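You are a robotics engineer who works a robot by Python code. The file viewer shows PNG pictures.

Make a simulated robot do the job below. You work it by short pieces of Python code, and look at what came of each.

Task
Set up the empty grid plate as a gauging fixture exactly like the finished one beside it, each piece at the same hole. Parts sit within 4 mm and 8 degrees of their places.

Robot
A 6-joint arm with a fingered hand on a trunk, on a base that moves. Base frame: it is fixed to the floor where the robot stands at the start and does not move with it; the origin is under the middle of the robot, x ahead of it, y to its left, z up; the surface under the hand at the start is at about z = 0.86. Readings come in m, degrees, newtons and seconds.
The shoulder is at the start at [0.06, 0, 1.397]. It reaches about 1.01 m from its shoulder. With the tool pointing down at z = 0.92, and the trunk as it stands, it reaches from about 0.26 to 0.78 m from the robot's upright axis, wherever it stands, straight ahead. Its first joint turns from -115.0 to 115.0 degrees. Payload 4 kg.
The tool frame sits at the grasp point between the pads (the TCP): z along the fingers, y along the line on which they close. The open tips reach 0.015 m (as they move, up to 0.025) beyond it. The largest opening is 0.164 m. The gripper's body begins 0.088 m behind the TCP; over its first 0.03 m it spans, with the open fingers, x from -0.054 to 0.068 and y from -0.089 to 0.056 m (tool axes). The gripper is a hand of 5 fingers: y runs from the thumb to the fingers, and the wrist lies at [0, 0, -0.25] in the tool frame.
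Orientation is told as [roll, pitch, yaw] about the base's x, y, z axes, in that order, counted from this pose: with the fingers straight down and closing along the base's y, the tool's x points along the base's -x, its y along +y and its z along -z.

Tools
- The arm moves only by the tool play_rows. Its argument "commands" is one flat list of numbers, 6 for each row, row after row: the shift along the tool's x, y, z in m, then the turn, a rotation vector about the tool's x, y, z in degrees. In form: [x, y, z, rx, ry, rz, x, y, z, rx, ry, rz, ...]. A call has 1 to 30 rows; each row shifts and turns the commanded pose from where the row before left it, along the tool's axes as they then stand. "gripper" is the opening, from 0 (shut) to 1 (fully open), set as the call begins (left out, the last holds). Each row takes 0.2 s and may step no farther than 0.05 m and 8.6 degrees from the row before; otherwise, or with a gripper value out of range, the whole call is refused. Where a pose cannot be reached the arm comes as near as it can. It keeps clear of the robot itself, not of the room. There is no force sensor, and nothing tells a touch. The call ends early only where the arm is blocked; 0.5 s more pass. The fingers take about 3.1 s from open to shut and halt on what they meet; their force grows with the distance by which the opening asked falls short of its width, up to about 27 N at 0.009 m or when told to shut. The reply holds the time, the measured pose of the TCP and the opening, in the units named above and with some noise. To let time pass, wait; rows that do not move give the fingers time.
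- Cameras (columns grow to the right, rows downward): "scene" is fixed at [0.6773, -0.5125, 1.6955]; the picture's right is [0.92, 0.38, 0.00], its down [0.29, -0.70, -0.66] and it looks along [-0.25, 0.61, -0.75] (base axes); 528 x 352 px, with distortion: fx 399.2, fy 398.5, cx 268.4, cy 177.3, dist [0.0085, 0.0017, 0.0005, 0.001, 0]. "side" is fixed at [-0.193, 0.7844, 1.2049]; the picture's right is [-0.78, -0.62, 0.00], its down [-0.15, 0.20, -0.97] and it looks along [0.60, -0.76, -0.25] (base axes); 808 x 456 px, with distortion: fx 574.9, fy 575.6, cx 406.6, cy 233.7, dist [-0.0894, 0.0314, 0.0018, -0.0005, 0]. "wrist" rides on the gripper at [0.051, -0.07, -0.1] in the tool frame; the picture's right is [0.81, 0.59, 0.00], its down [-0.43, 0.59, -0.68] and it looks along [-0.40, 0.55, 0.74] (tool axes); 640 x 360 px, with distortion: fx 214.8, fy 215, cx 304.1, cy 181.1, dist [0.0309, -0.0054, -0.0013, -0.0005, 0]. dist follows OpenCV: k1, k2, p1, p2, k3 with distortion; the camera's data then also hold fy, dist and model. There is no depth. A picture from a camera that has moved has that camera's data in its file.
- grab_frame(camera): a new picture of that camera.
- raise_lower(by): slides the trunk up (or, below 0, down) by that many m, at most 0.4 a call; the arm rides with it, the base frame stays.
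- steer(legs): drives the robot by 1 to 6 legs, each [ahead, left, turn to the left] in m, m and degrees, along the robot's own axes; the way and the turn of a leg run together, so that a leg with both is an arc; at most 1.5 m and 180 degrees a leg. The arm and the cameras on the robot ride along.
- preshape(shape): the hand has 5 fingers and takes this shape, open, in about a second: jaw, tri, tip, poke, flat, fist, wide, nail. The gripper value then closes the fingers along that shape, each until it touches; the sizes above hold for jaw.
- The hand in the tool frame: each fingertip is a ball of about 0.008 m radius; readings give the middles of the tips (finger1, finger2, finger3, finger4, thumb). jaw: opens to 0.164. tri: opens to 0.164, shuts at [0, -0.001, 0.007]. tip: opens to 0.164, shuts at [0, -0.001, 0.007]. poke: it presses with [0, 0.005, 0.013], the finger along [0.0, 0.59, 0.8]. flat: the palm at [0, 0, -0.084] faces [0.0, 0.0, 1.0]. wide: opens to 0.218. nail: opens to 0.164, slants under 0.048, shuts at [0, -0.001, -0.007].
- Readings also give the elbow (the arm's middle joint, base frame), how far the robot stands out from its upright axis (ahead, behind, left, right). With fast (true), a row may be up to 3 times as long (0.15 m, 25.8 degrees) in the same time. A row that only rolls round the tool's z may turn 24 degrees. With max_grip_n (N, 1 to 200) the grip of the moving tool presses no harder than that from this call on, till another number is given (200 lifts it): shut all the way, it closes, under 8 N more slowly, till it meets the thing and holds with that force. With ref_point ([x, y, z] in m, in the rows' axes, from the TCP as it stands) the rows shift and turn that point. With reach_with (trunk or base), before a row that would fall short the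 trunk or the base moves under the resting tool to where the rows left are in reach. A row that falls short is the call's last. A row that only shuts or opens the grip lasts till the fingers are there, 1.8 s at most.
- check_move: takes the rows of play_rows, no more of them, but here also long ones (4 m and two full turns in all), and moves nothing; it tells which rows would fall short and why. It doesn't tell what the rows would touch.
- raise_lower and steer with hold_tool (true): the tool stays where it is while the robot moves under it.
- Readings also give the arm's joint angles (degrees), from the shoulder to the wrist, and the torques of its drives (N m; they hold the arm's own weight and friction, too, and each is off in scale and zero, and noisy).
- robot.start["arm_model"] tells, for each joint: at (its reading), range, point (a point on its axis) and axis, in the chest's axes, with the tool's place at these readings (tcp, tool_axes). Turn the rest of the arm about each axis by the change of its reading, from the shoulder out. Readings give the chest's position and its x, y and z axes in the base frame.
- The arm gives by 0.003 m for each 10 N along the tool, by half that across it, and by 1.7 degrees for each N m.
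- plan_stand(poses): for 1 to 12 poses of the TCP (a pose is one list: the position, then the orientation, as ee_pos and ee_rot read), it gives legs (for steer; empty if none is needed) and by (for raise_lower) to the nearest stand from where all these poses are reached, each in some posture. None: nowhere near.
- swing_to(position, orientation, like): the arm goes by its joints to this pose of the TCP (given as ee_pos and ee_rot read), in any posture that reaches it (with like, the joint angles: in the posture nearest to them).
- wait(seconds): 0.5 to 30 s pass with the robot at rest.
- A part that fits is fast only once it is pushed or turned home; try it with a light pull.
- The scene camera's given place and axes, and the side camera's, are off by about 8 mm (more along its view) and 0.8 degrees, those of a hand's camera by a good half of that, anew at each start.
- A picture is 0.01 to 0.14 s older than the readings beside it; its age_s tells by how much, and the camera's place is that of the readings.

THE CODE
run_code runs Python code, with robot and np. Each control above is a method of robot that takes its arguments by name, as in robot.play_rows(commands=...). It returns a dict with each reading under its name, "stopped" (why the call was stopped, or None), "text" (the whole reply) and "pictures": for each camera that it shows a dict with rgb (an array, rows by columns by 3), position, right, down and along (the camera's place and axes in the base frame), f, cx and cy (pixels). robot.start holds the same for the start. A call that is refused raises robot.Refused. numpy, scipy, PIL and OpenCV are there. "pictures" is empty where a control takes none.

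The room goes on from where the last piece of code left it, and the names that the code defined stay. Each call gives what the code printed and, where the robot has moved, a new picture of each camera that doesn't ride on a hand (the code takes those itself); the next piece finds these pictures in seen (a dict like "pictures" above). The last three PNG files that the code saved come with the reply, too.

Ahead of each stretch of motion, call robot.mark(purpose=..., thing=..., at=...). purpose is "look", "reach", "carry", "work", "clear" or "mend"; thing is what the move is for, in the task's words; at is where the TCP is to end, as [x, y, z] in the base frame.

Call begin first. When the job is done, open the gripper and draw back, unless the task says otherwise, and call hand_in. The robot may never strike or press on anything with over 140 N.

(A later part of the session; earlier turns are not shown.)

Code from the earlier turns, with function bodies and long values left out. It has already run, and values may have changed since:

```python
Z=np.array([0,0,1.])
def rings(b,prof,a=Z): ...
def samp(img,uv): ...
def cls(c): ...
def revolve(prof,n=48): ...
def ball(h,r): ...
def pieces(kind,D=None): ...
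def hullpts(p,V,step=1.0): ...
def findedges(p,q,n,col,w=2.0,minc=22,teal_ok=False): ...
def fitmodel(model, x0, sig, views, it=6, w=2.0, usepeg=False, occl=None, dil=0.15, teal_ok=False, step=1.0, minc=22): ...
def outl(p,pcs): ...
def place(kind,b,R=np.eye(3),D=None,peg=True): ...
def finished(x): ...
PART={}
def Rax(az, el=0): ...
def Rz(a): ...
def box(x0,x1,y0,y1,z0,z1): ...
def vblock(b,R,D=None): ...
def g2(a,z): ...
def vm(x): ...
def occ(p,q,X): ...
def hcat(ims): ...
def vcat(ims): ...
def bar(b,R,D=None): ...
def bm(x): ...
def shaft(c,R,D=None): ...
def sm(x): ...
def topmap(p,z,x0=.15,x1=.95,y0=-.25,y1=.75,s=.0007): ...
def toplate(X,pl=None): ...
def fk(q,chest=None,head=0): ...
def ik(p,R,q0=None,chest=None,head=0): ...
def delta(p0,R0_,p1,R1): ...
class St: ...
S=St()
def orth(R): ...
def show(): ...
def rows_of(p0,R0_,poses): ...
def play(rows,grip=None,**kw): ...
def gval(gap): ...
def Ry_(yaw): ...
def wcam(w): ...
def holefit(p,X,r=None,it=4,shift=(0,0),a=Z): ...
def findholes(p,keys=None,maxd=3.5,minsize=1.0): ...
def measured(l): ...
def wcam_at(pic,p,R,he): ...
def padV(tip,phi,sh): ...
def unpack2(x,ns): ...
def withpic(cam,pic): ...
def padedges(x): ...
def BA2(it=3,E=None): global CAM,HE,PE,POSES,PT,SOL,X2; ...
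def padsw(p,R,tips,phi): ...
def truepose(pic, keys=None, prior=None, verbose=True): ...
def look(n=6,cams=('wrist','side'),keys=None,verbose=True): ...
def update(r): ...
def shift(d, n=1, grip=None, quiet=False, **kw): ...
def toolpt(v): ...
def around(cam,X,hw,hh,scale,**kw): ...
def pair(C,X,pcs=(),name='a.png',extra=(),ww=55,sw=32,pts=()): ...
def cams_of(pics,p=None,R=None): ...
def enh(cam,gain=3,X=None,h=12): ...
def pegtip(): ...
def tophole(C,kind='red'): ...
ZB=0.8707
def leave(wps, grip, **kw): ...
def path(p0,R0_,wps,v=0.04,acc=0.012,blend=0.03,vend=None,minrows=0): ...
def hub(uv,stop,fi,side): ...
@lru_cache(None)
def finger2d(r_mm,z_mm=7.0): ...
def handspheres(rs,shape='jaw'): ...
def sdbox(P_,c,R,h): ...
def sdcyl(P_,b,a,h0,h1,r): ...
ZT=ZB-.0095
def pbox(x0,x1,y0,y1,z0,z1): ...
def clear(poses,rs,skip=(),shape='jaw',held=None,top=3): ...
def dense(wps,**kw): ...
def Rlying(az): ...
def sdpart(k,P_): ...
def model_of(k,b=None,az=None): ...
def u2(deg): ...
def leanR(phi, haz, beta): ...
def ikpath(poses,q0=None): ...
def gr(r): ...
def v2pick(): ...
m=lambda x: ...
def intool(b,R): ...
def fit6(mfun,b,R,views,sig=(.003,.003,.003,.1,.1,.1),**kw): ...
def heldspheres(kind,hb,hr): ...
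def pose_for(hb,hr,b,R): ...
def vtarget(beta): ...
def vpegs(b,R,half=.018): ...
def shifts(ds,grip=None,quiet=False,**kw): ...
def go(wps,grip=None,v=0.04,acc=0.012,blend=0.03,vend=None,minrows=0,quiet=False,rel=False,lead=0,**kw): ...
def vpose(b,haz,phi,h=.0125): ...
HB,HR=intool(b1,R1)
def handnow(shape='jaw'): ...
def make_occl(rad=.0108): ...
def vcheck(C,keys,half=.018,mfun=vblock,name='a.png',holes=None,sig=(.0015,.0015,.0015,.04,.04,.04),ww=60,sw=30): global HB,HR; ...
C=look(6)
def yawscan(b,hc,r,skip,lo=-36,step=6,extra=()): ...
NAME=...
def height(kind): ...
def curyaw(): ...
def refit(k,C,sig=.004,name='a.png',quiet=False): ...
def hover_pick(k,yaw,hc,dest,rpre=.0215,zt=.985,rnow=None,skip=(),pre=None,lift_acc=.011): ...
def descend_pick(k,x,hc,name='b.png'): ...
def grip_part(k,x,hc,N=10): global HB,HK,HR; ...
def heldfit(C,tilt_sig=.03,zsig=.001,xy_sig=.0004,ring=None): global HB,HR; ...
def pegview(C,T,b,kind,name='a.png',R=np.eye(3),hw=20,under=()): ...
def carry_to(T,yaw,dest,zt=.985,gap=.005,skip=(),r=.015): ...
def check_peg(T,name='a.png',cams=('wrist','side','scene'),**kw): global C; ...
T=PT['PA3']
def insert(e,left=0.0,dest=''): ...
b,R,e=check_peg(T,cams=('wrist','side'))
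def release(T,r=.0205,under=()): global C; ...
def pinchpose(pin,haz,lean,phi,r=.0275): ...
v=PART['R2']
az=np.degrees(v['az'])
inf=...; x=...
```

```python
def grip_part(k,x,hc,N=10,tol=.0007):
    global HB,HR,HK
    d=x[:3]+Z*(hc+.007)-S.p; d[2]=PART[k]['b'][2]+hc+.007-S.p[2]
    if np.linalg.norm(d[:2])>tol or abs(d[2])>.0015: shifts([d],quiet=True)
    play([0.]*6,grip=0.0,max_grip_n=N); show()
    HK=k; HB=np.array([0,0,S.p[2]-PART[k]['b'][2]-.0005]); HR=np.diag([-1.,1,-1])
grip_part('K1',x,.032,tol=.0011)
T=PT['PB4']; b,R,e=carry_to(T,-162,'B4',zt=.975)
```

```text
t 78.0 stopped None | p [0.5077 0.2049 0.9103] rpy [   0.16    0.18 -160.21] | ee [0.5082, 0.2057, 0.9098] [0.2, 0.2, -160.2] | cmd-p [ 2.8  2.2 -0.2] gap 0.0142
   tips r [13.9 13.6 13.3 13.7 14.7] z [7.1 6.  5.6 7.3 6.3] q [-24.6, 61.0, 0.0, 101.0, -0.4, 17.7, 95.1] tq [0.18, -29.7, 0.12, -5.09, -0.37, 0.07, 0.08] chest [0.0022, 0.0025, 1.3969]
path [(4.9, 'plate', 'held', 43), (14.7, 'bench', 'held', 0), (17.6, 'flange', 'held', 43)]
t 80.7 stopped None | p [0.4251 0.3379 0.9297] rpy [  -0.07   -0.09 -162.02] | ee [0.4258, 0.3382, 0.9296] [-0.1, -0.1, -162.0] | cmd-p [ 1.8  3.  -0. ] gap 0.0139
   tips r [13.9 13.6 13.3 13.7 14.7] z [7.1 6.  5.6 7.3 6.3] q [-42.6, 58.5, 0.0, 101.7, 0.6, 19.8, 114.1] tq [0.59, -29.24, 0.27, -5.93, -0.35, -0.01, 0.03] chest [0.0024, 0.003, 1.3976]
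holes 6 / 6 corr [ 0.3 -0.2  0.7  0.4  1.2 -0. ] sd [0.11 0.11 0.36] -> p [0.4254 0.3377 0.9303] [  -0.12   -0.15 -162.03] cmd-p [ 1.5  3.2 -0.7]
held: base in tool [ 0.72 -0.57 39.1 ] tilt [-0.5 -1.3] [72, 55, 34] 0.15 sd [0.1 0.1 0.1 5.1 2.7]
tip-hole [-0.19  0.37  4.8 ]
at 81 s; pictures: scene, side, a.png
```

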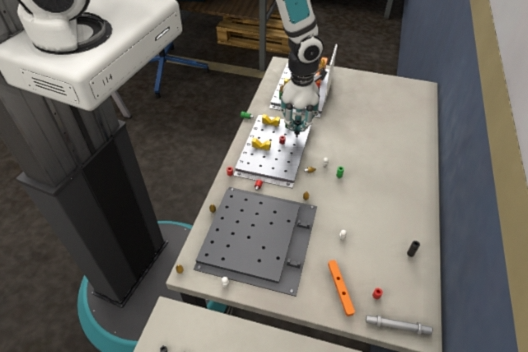

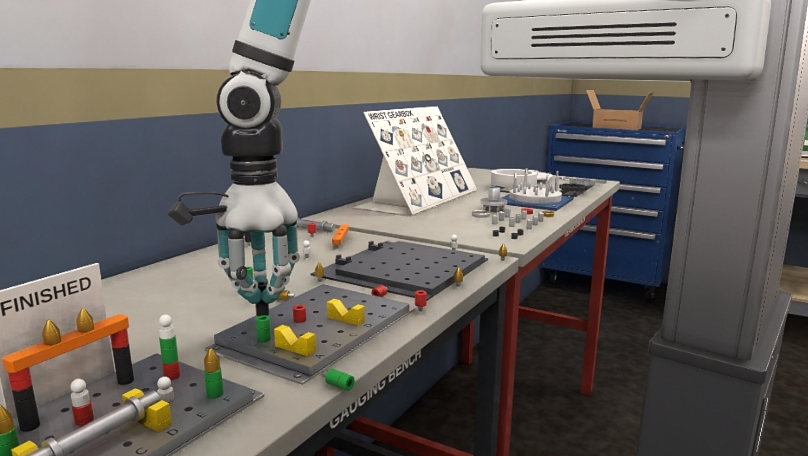

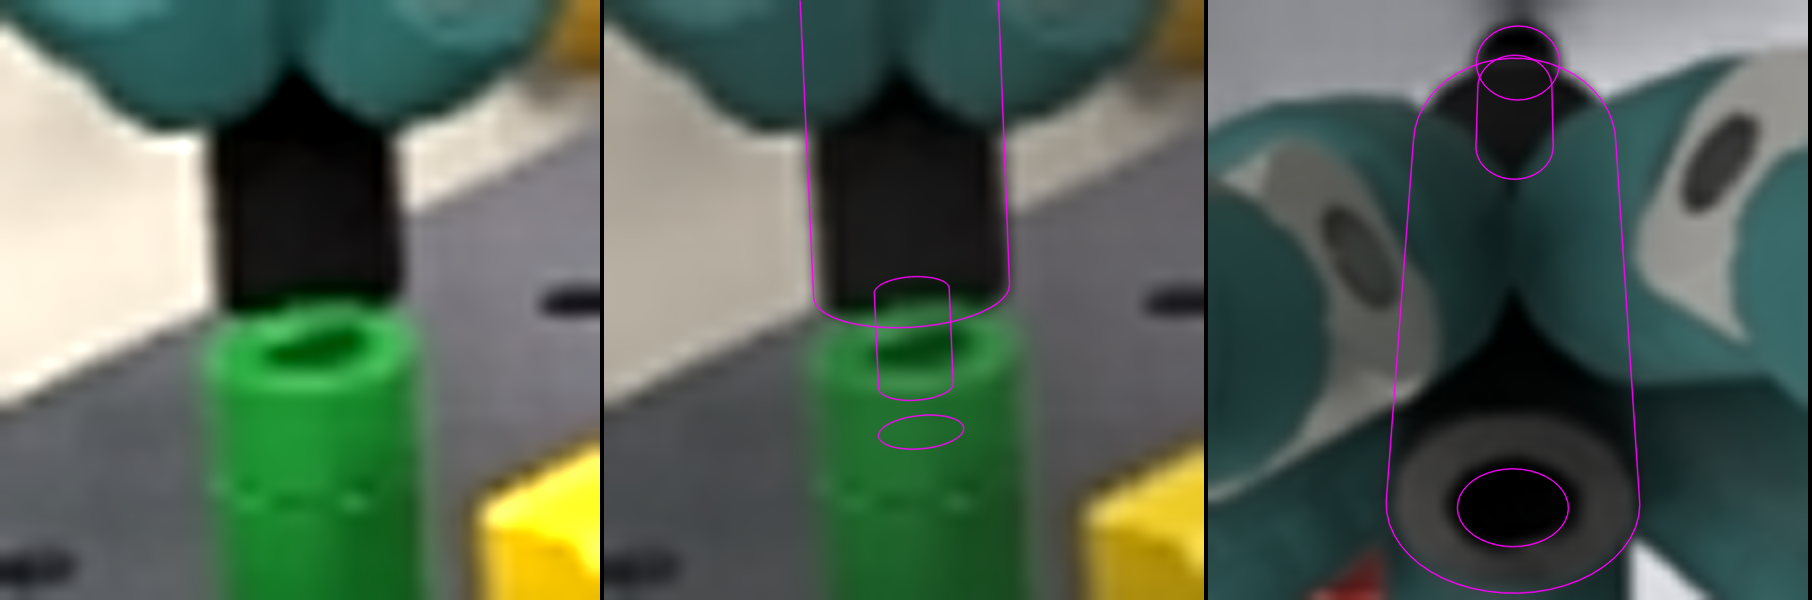

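```python
insert(e,-.0003,'B4')
b,R,e=check_peg(T,cams=('wrist','side'))
if e[2]<-.008 and np.linalg.norm(e[:2])<.0015: b,R=release(T)
TC3=PT['PC3']+Z*.02
print('pick W1',yawscan(PART['W1']['b'],.0168,.0215,['W1']))
print('place C3',yawscan(TC3,.0168,.0205,['W1','plate','R3']))
```

```text
t 81.8 stopped None | p [0.4249 0.3375 0.9149] rpy [  -0.09   -0.1  -162.04] | ee [0.4255, 0.3382, 0.9146] [-0.1, -0.1, -162.0] | cmd-p [2.1 3.  0.1] gap 0.014
   tips r [13.9 13.6 13.3 13.7 14.7] z [7.1 6.  5.6 7.3 6.3] q [-42.6, 60.6, 0.0, 100.4, 0.7, 18.9, 113.9] tq [0.14, -28.46, 0.05, -4.63, -0.43, 0.21, 0.13] chest [0.0024, 0.0031, 1.3976]
holes 3 / 3 corr [ 0.6 -0.2  0.8 -2.2  0.1  1.4] sd [0.15 0.14 0.51] -> p [0.4256 0.3374 0.9157] [   0.03   -0.15 -161.96] cmd-p [ 1.5  3.1 -0.7]
held: base in tool [ 1.2  -1.05 38.95] tilt [-1.2 -2.5] [89, 16] 0.11 sd [0.2 0.1 0.2 6.1 2.7]
tip-hole [ 0.44  0.73 -9.67]
t 83.1 stopped None | p [0.4248 0.3372 0.9145] rpy [  -0.08   -0.1  -162.04] | ee [0.4253, 0.3379, 0.9142] [-0.1, -0.1, -162.0] | cmd-p [2.2 3.3 0.5] gap 0.0248
   tips r [20.7 20.  20.9 19.8 19.7] z [6.1 6.4 5.7 7.5 5.9] q [-42.6, 60.6, 0.0, 100.4, 0.6, 18.9, 114.0] tq [0.09, -29.19, 0.3, -5.43, -0.35, 0.08, 0.07] chest [0.0024, 0.003, 1.3976]
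holes 3 / 4 corr [ 0.5 -0.4  0.8 -1.4  0.5  1.8] sd [0.26 0.45 0.43] -> p [0.4253 0.3368 0.9153] [  -0.01   -0.15 -161.93] cmd-p [ 1.7  3.7 -0.3]
seat error [-0.14 -0.39 -0.42] tilt [-0.6 -1.1] [91, 31]
pick W1 [(-36, 9.4, 'G2'), (-30, 5.9, 'G2'), (-24, 2.8, 'G2'), (-18, 0.5, 'G2'), (-12, -0.7, 'G2'), (-6, -0.6, 'G2'), (0, 0.7, 'G2'), (6, 3.0, 'G2'), (12, 6.1, 'G2'), (18, 9.7, 'G2'), (24, 10.0, 'C2'), (30, 9.6, 'C2')]
place C3 [(-36, 11.5, 'V2'), (-30, 8.5, 'K1'), (-24, 5.1, 'K1'), (-18, 2.2, 'K1'), (-12, 0.0, 'K1'), (-6, -1.1, 'K1'), (0, -1.4, 'K1'), (6, -0.9, 'K1'), (12, 0.6, 'K1'), (18, 3.0, 'K1'), (24, 6.1, 'K1'), (30, 9.6, 'K1')]
at 83 s; pictures: scene, side, a.png, c.png
```

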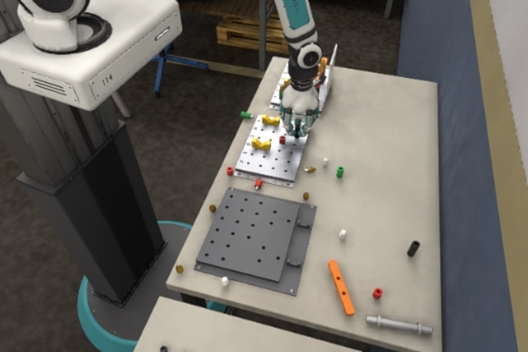

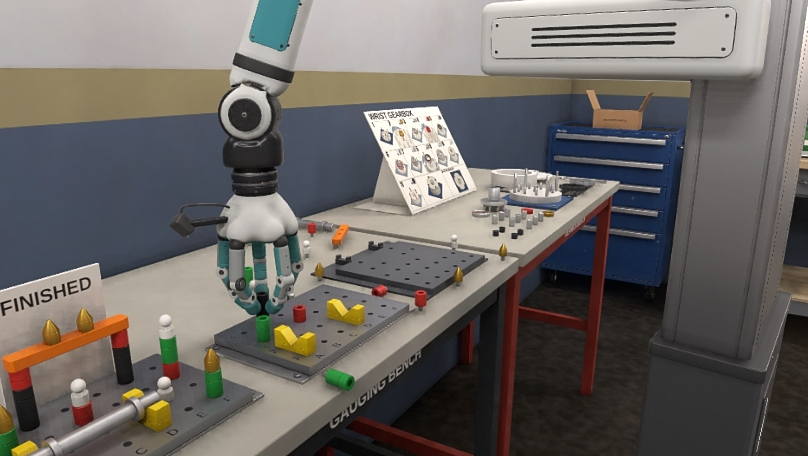

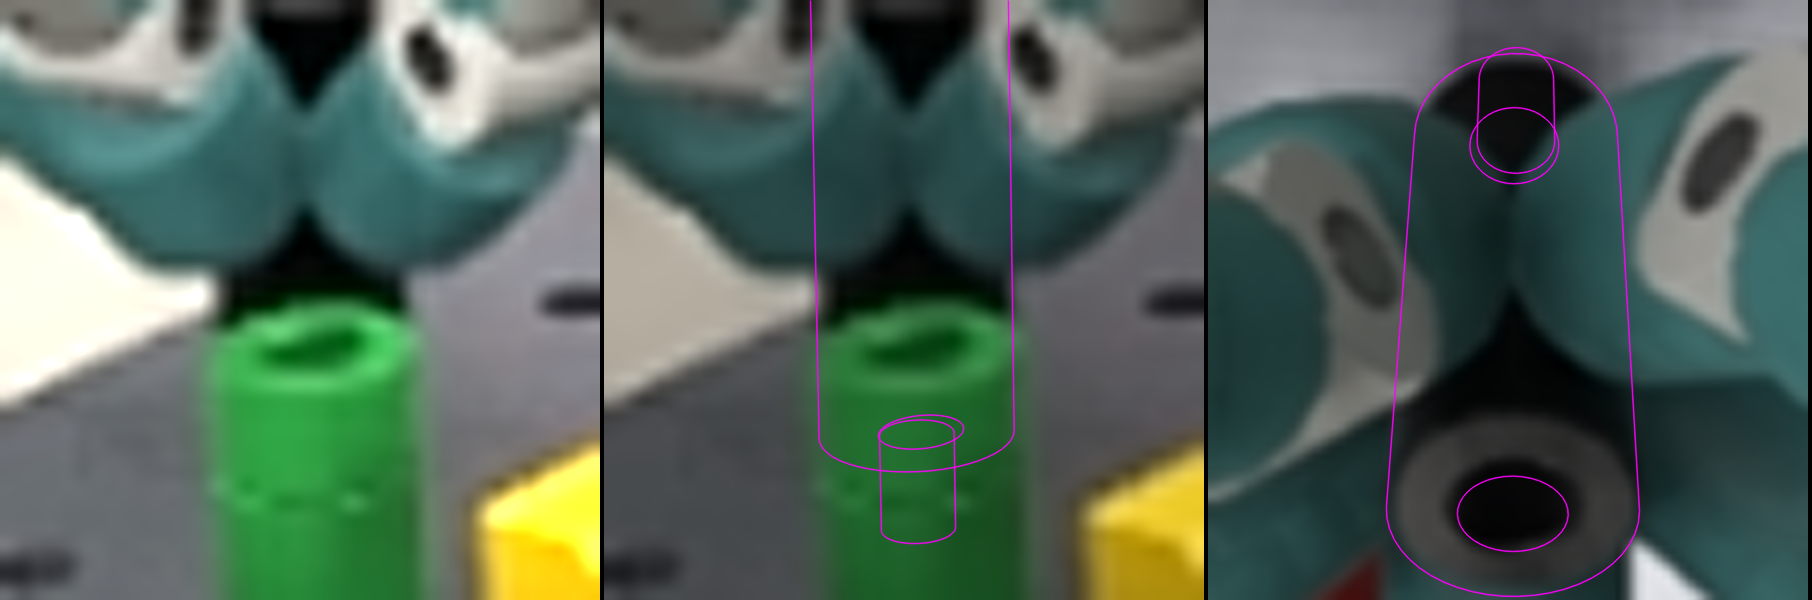

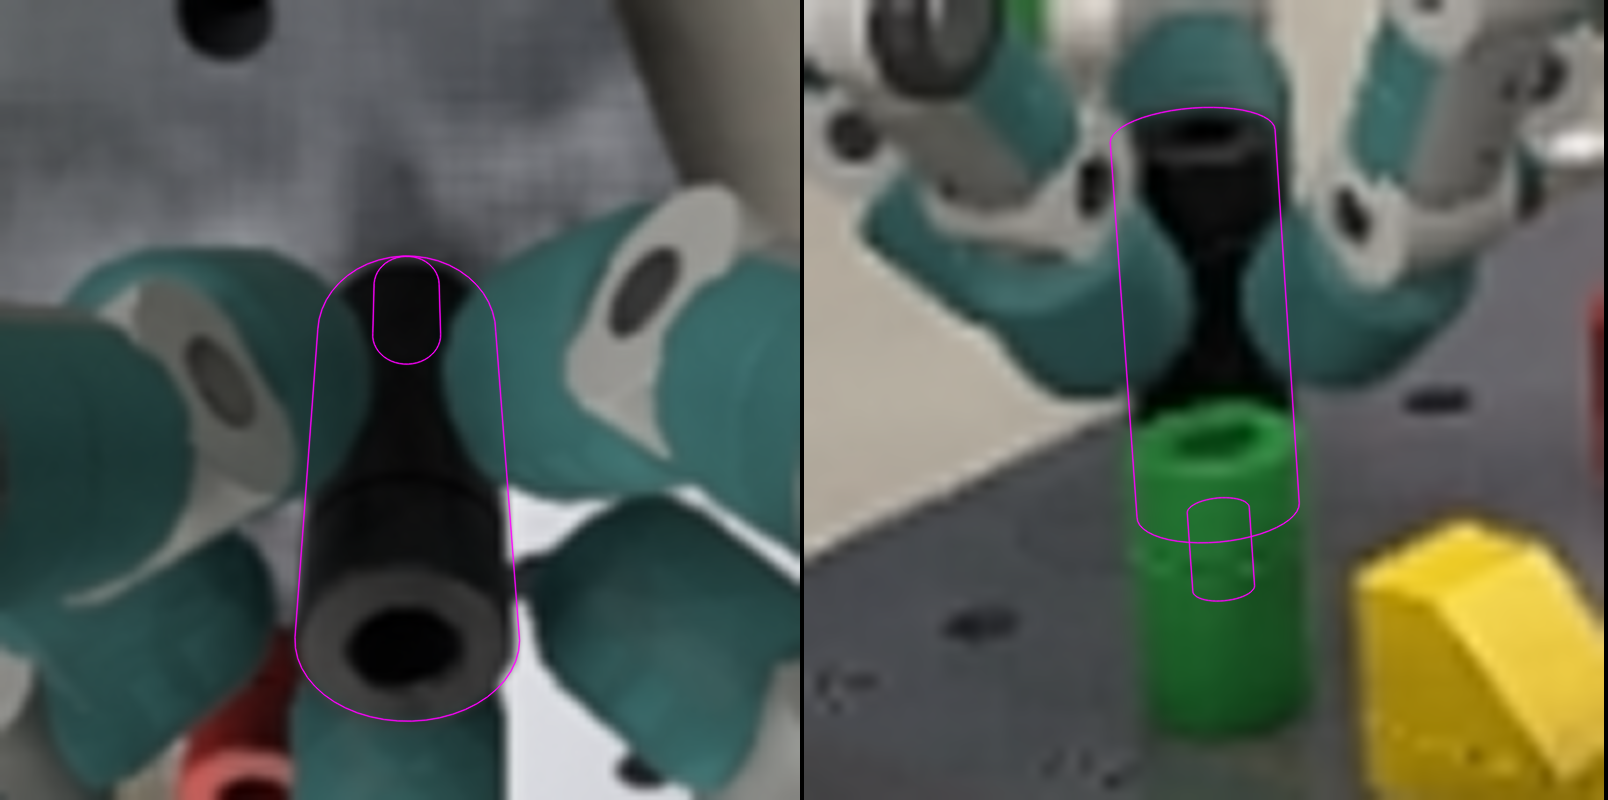

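```python
PART['W1']['b'][2]=ZB; PART['W2']['b'][2]=ZB; PART['W3']['b'][2]=ZB; PART['G2']['b'][2]=ZB
x,inf=hover_pick('W1',-190,.0168,'C3',zt=.975,skip=['K1'])
```

```text
path [(18.8, 'W1', 'f3.2', 37), (25.7, 'G2', 'f1.2', 37), (27.2, 'G1', 'f5.2', 0)] grasp [(9.3, 'C2', 'f3.2', 0), (14.6, 'G2', 'f1.1', 0), (36.4, 'plate', 'f3.2', 0)]
t 85.8 stopped None | p [0.5343 0.271  0.9242] rpy [ -0.09  -0.11 170.07] | ee [0.5342, 0.2707, 0.9231] [-0.1, -0.1, 170.1] | cmd-p [ 3.2  1.6 -0.1] gap 0.0279
   tips r [21.  21.2 20.8 20.6 22.2] z [5.8 6.  6.2 7.2 5.5] q [-29.5, 63.1, 0.0, 91.0, 0.4, 25.8, 129.0] tq [0.21, -31.14, -0.19, -6.93, -0.34, 0.01, -0.02] chest [0.0029, 0.0025, 1.3976]
holes 14 / 14 corr [ 1.  -1.   0.7  1.   0.4 -0.3] sd [0.14 0.13 0.23] -> p [0.5353 0.2699 0.9249] [ -0.14  -0.14 170.05] cmd-p [ 2.2  2.7 -0.8]
W1 moved by [ 0.46 -0.55  0.78] -0.0 [55, 43, 1] 0.22 sd [0.09 0.08] in tool [ 2.1  0.2 53.4]
at 86 s; pictures: scene, side, a.png
```

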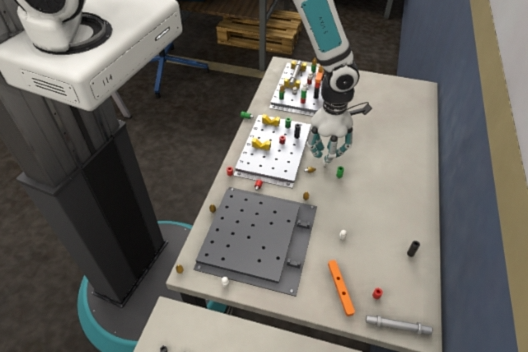

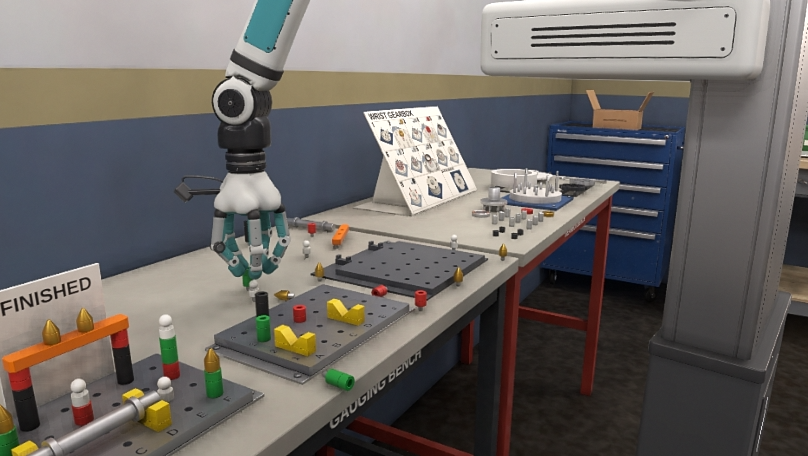

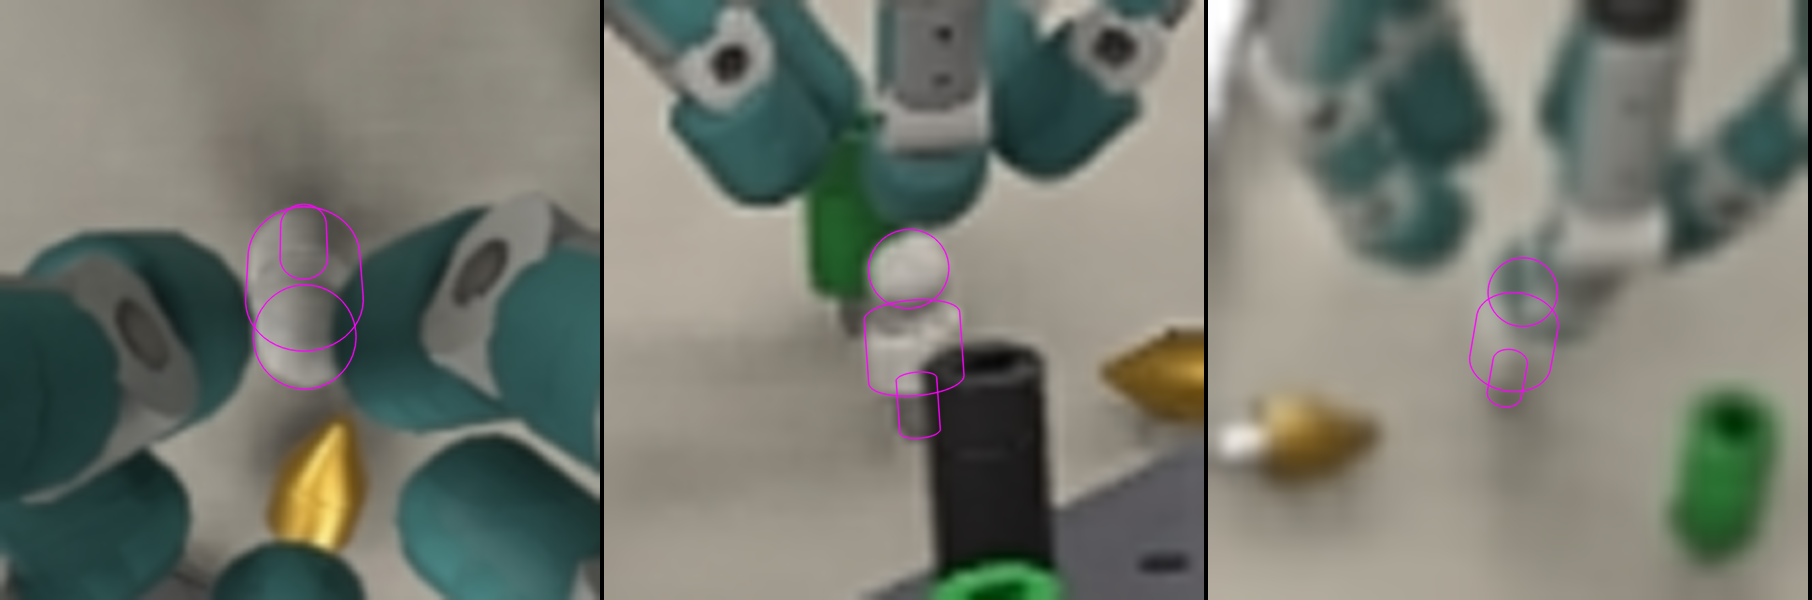

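```python
x,inf=descend_pick('W1',x,.0168)
```

```text
t 87.1 stopped None | p [0.5376 0.2689 0.8947] rpy [ -0.07  -0.05 170.04] | ee [0.5377, 0.2691, 0.8947] [-0.1, -0.1, 170.1] | cmd-p [ 1.8  3.3 -1. ] gap 0.0279
   tips r [21.  21.2 20.8 20.6 22.2] z [5.8 6.  6.2 7.2 5.5] q [-29.3, 67.5, 0.0, 87.7, 0.4, 24.7, 128.8] tq [0.21, -31.75, 0.16, -6.38, -0.36, 0.01, 0.02] chest [0.003, 0.0026, 1.3966]
holes 12 / 12 corr [ 0.7 -0.3  0.4  1.6  0.5 -0.4] sd [0.12 0.13 0.16] -> p [0.5382 0.2686 0.8951] [ -0.16  -0.09 170.02] cmd-p [ 1.1  3.6 -1.4]
W1 moved by [ 0.14 -0.6  -0.03] 0.0 [49, 4] 0.1 sd [0.17 0.15] in tool [-0.9 -0.1 24.4]
at 87 s; pictures: scene, side, b.png
```

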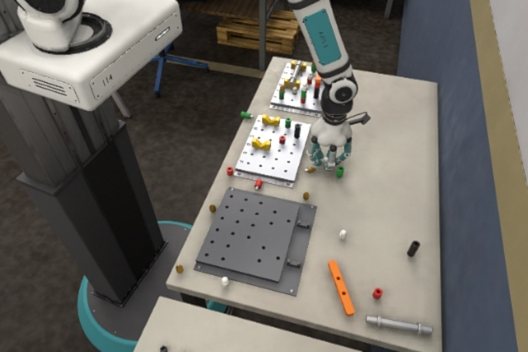

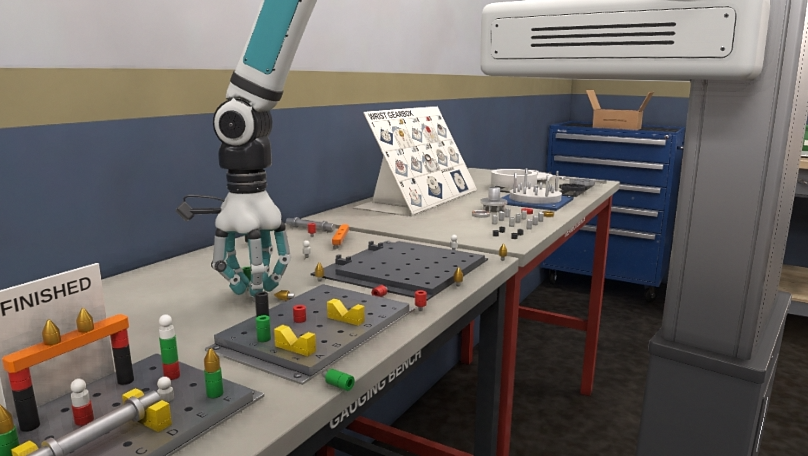

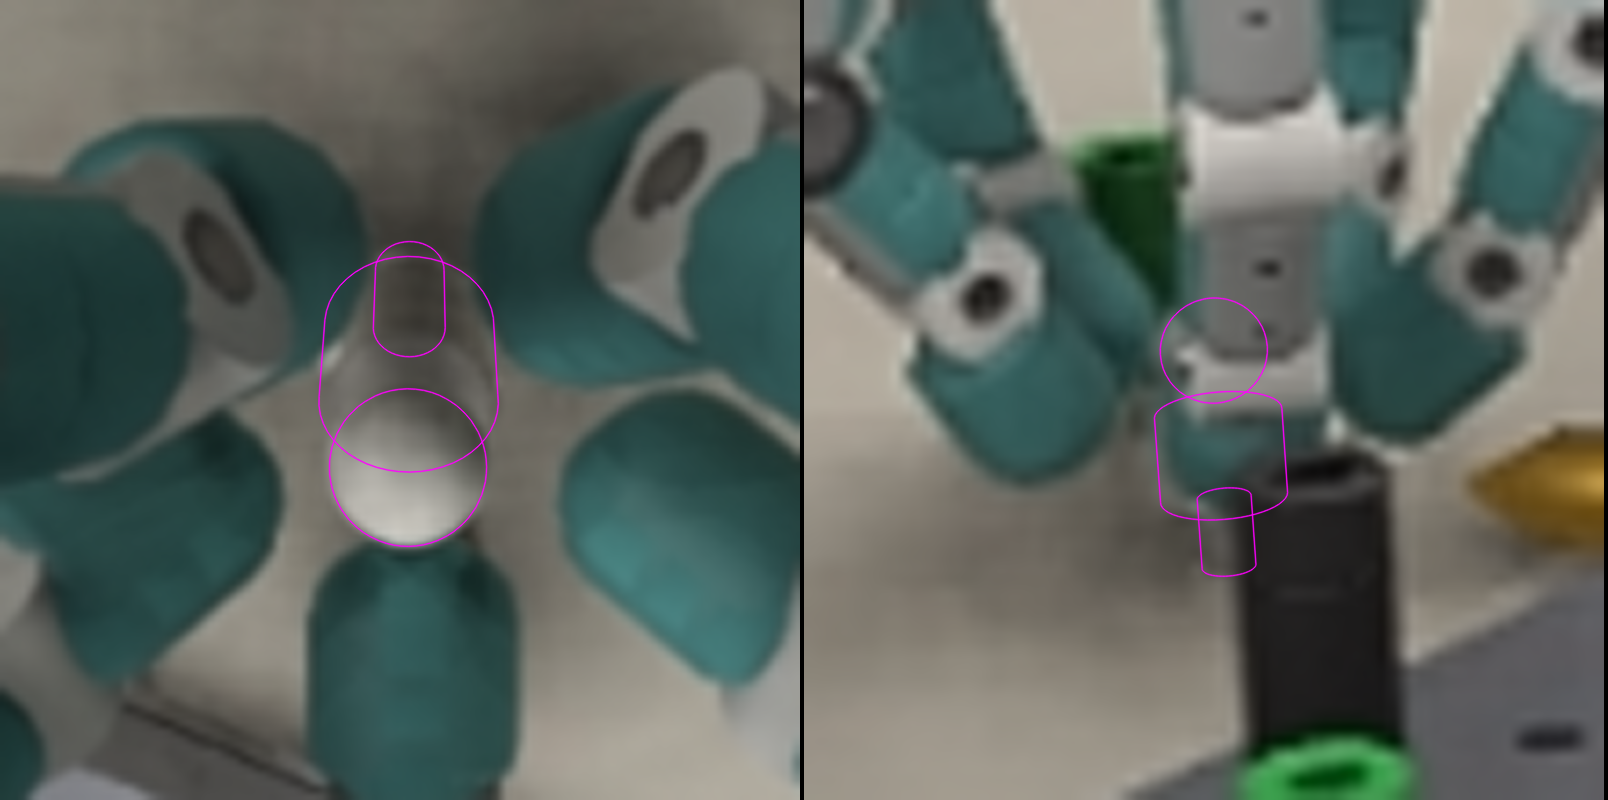

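```python
grip_part('W1',x,.0168)
C=look(6); b,R=heldfit(C); pair(C,b+Z*.012,place('white',b,R),'b.png')
```

```text
t 89.2 stopped None | p [0.537  0.2703 0.8948] rpy [ -0.1   -0.07 170.03] | ee [0.5376, 0.2704, 0.895] [-0.1, -0.1, 170.1] | cmd-p [ 1.4  2.2 -1.6] gap 0.0089
   tips r [13.1 11.8 11.8 11.  12. ] z [7.5 7.6 6.1 6.9 5.4] q [-29.3, 67.4, 0.0, 87.8, 0.4, 24.6, 128.8] tq [0.02, -31.87, -0.07, -6.59, -0.37, 0.1, 0.07] chest [0.0029, 0.0026, 1.3966]
holes 10 / 10 corr [ 0.5 -1.5  0.2  1.4  0.  -0.4] sd [0.13 0.14 0.16] -> p [0.5374 0.2688 0.8949] [ -0.18  -0.08 170.01] cmd-p [ 0.9  3.7 -1.8]
held: base in tool [ 0.24  0.14 23.79] tilt [ 0.3 -0.5] [43, 0] 0.07 sd [ 0.3  0.3  0.5 30.  29.6]
at 89 s; pictures: scene, side, b.png
```

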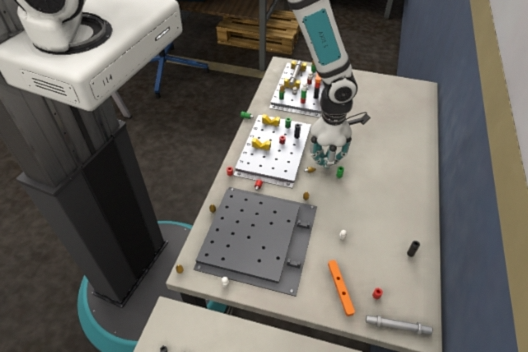

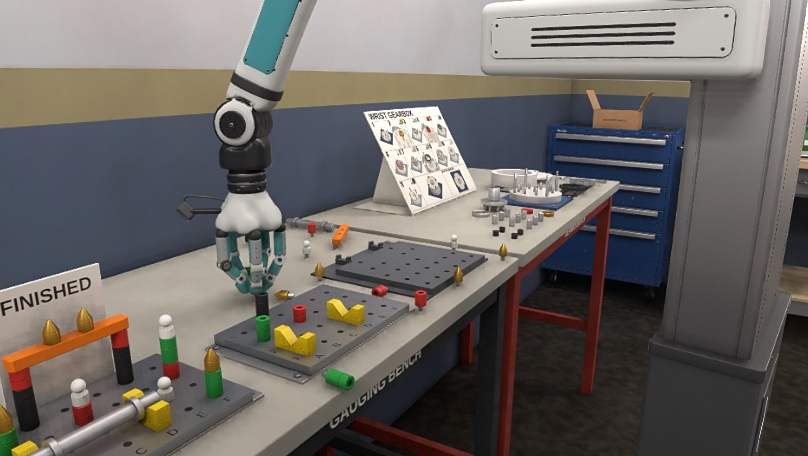

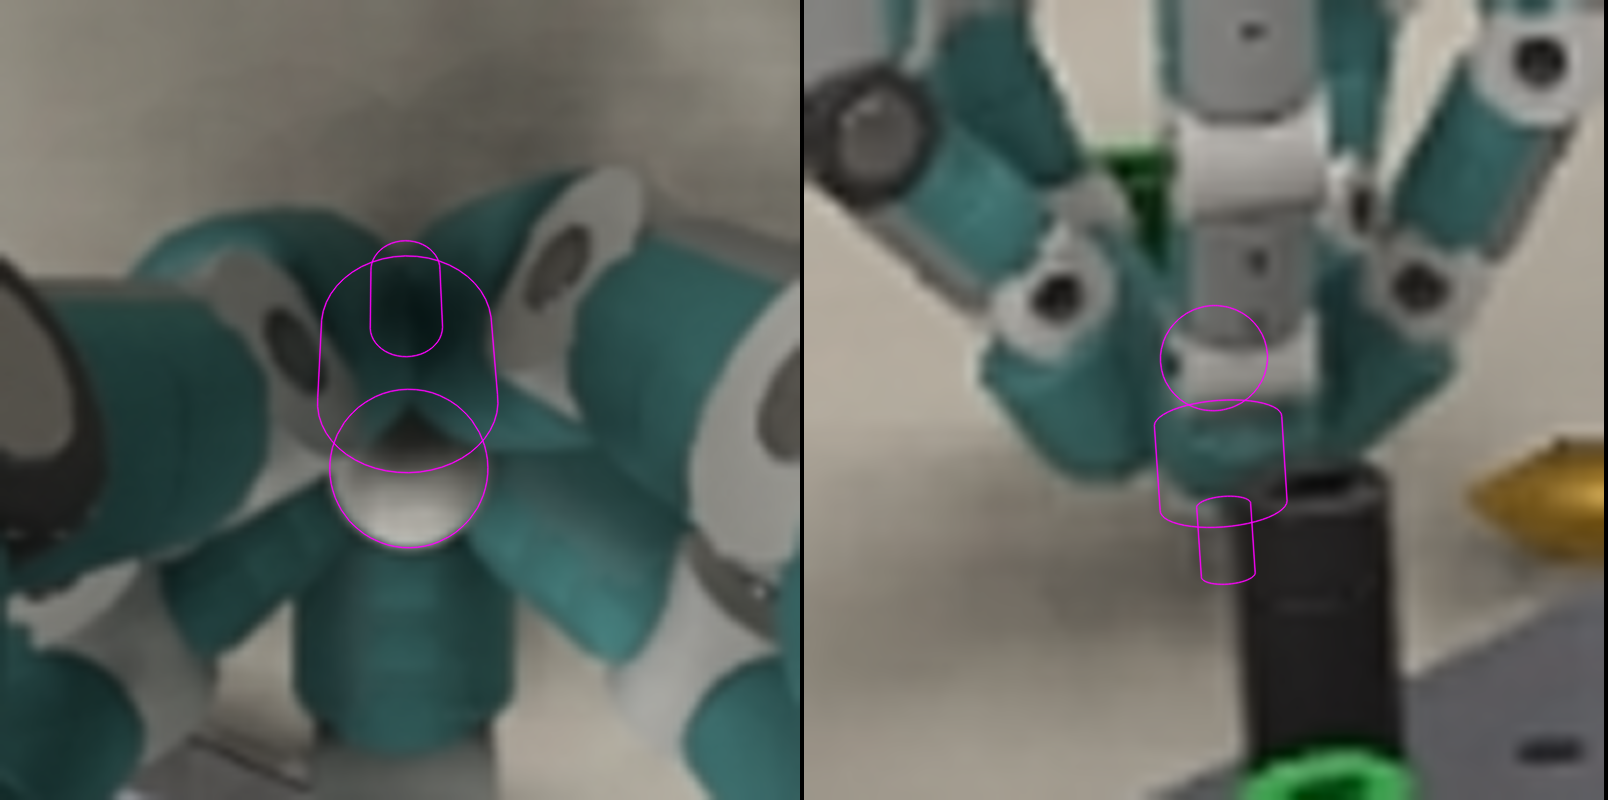

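```python
T=TC3.copy()
b,R,e=carry_to(T,-180,'C3',skip=['R3'])
```

```text
path [(15.3, 'bench', 'held', 0), (19.3, 'K1', 'f1.2', 43), (20.2, 'G2', 'f1.2', 0)]
t 92.1 stopped None | p [0.3938 0.2985 0.9351] rpy [  -0.4    -0.28 -179.95] | ee [0.3945, 0.2989, 0.9349] [-0.4, -0.3, -179.9] | cmd-p [ 2.3  1.9 -0.4] gap 0.0089
   tips r [13.1 11.8 11.8 11.  12. ] z [7.5 7.6 6.1 6.9 5.4] q [-41.4, 54.8, 0.0, 111.4, 2.3, 13.7, 129.1] tq [-0.14, -27.28, 0.2, -4.4, -0.3, 0.0, 0.1] chest [0.0025, 0.0038, 1.3962]
holes 11 / 11 corr [ 1.1 -0.1  0.2  0.5  1.  -0.3] sd [0.09 0.06 0.15] -> p [0.3948 0.2984 0.9353] [  -0.43   -0.34 -179.97] cmd-p [ 1.2  2.  -0.7]
held: base in tool [ 0.36 -0.14 23.48] tilt [ 0.8 -0.7] [37, 2, 3] 0.07 sd [ 0.2  0.2  0.3 29.3 29.7]
tip-hole [-0.59  1.11  5.4 ]
at 92 s; pictures: scene, side, a.png
```

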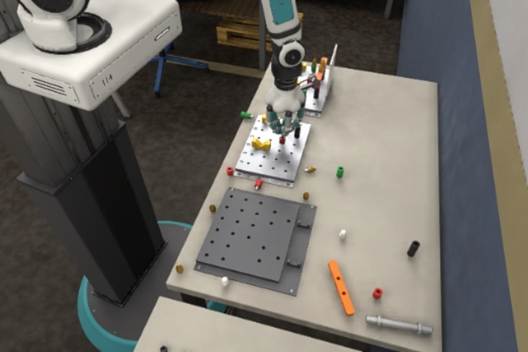

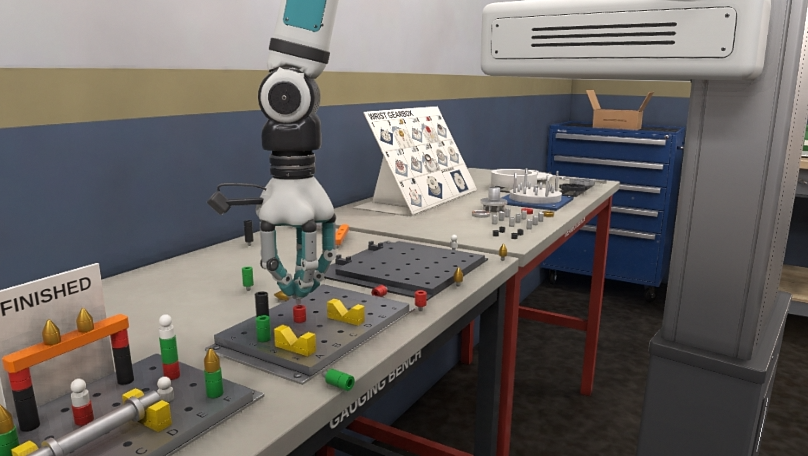

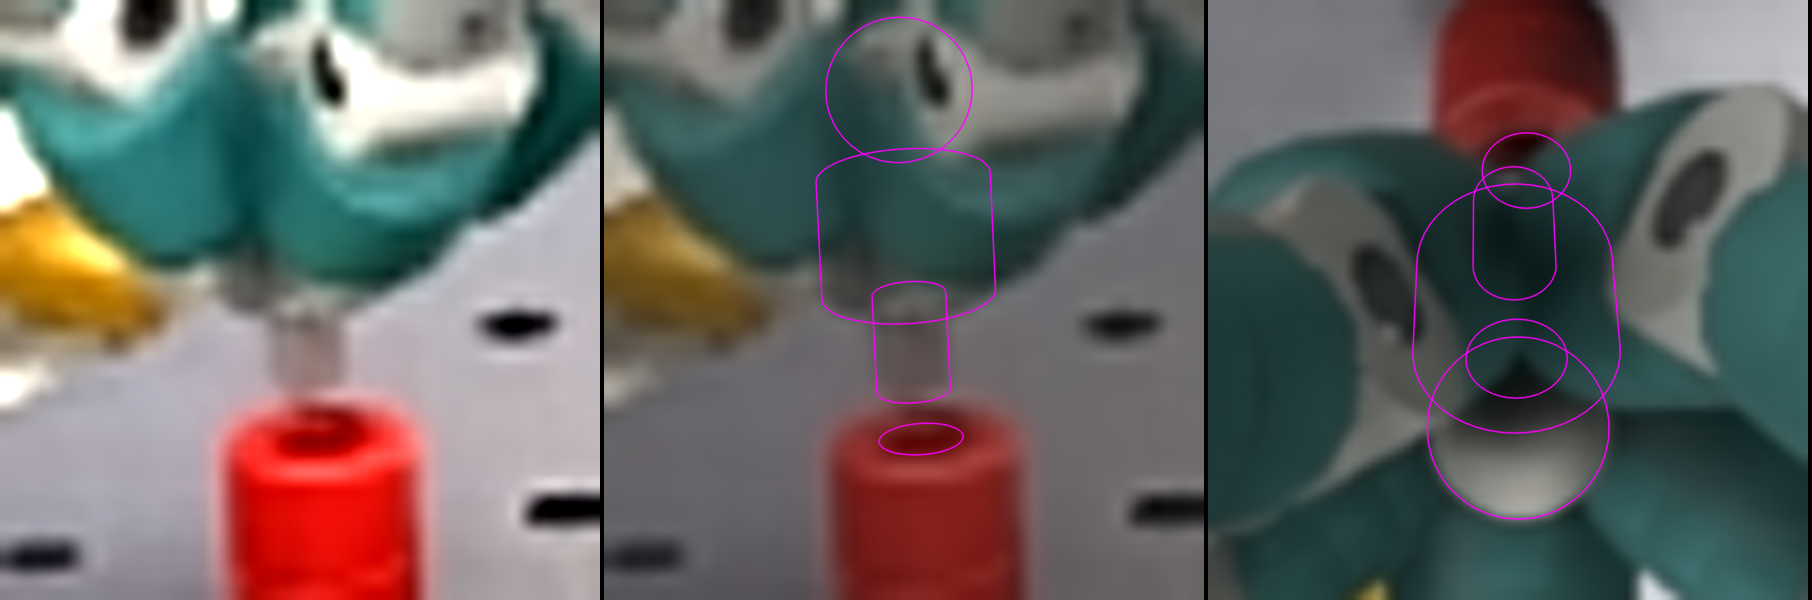

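```python
e2=e+np.array([0.0003,0.0002,0])
insert(e2,0.0005,'C3')
b,R,e=check_peg(T)
```

```text
t 93.5 stopped None | p [0.3939 0.2963 0.9208] rpy [  -0.43   -0.3  -179.89] | ee [0.3945, 0.2971, 0.9206] [-0.4, -0.3, -179.9] | cmd-p [ 2.5  2.6 -0.5] gap 0.009
   tips r [12.1 11.8 11.8 11.  12. ] z [6.3 7.6 6.1 6.9 5.4] q [-41.2, 57.0, 0.0, 110.2, 2.5, 12.7, 128.7] tq [-0.3, -26.37, -0.24, -4.08, -0.41, 0.07, 0.1] chest [0.0024, 0.0038, 1.3962]
holes 10 / 10 corr [ 1.6  0.8 -0.1  0.6  0.4 -1.8] sd [0.08 0.08 0.18] -> p [0.3955 0.2971 0.9207] [  -0.46   -0.32 -180.  ] cmd-p [ 0.9  1.8 -0.5]
held: base in tool [-0.1   0.42 23.92] tilt [ 1.3 -0.7] [37, 0, 3] 0.06 sd [ 0.5  0.3  0.6 29.7 31. ]
tip-hole [-0.49 -0.7  -9.65]
at 94 s; pictures: scene, side, a.png
```

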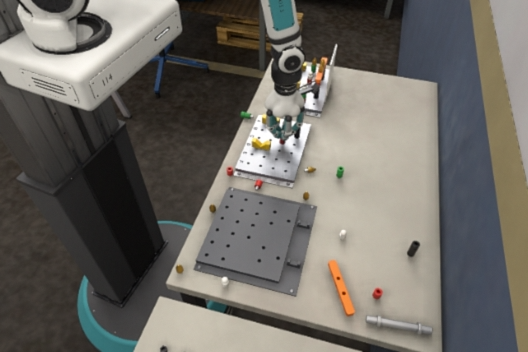

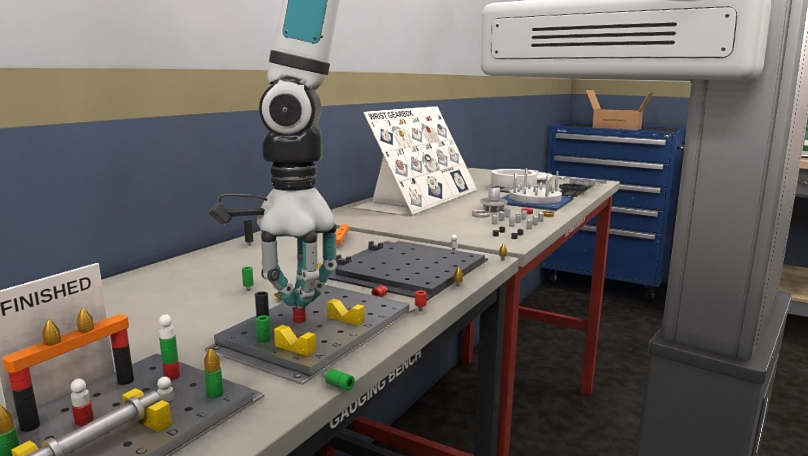

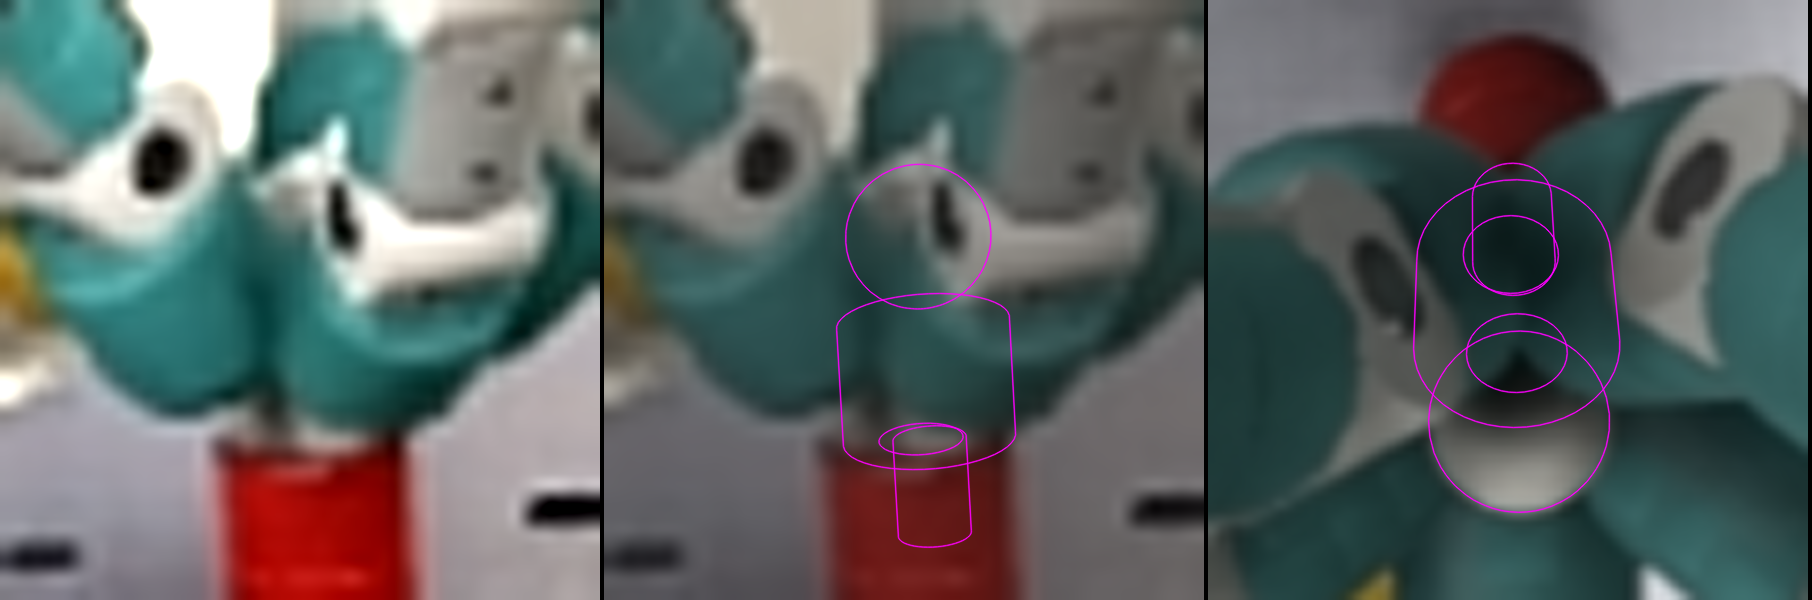

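```python
b,R=release(T,under=place('red',PT['PC3']))
```

```text
t 94.8 stopped None | p [0.3936 0.2962 0.9207] rpy [  -0.42   -0.3  -179.89] | ee [0.3943, 0.2969, 0.9206] [-0.4, -0.3, -179.9] | cmd-p [ 2.7  2.8 -0.5] gap 0.0249
   tips r [20.1 21.2 20.2 20.8 20.3] z [6.9 6.  5.6 6.2 7.4] q [-41.2, 57.0, 0.0, 110.2, 2.5, 12.7, 128.7] tq [-0.03, -26.65, 0.3, -4.09, -0.32, 0.11, 0.0] chest [0.0025, 0.0038, 1.3962]
holes 11 / 11 corr [ 1.7  0.8 -0.   0.7  0.3 -1.9] sd [0.11 0.09 0.21] -> p [0.3953 0.297  0.9207] [ -0.46  -0.32 180.  ] cmd-p [ 1.   2.  -0.5]
seat error [-0.01  0.04 -0.36] tilt [ 1.8 -0.9] [55, 18]
at 95 s; pictures: scene, side, c.png
```

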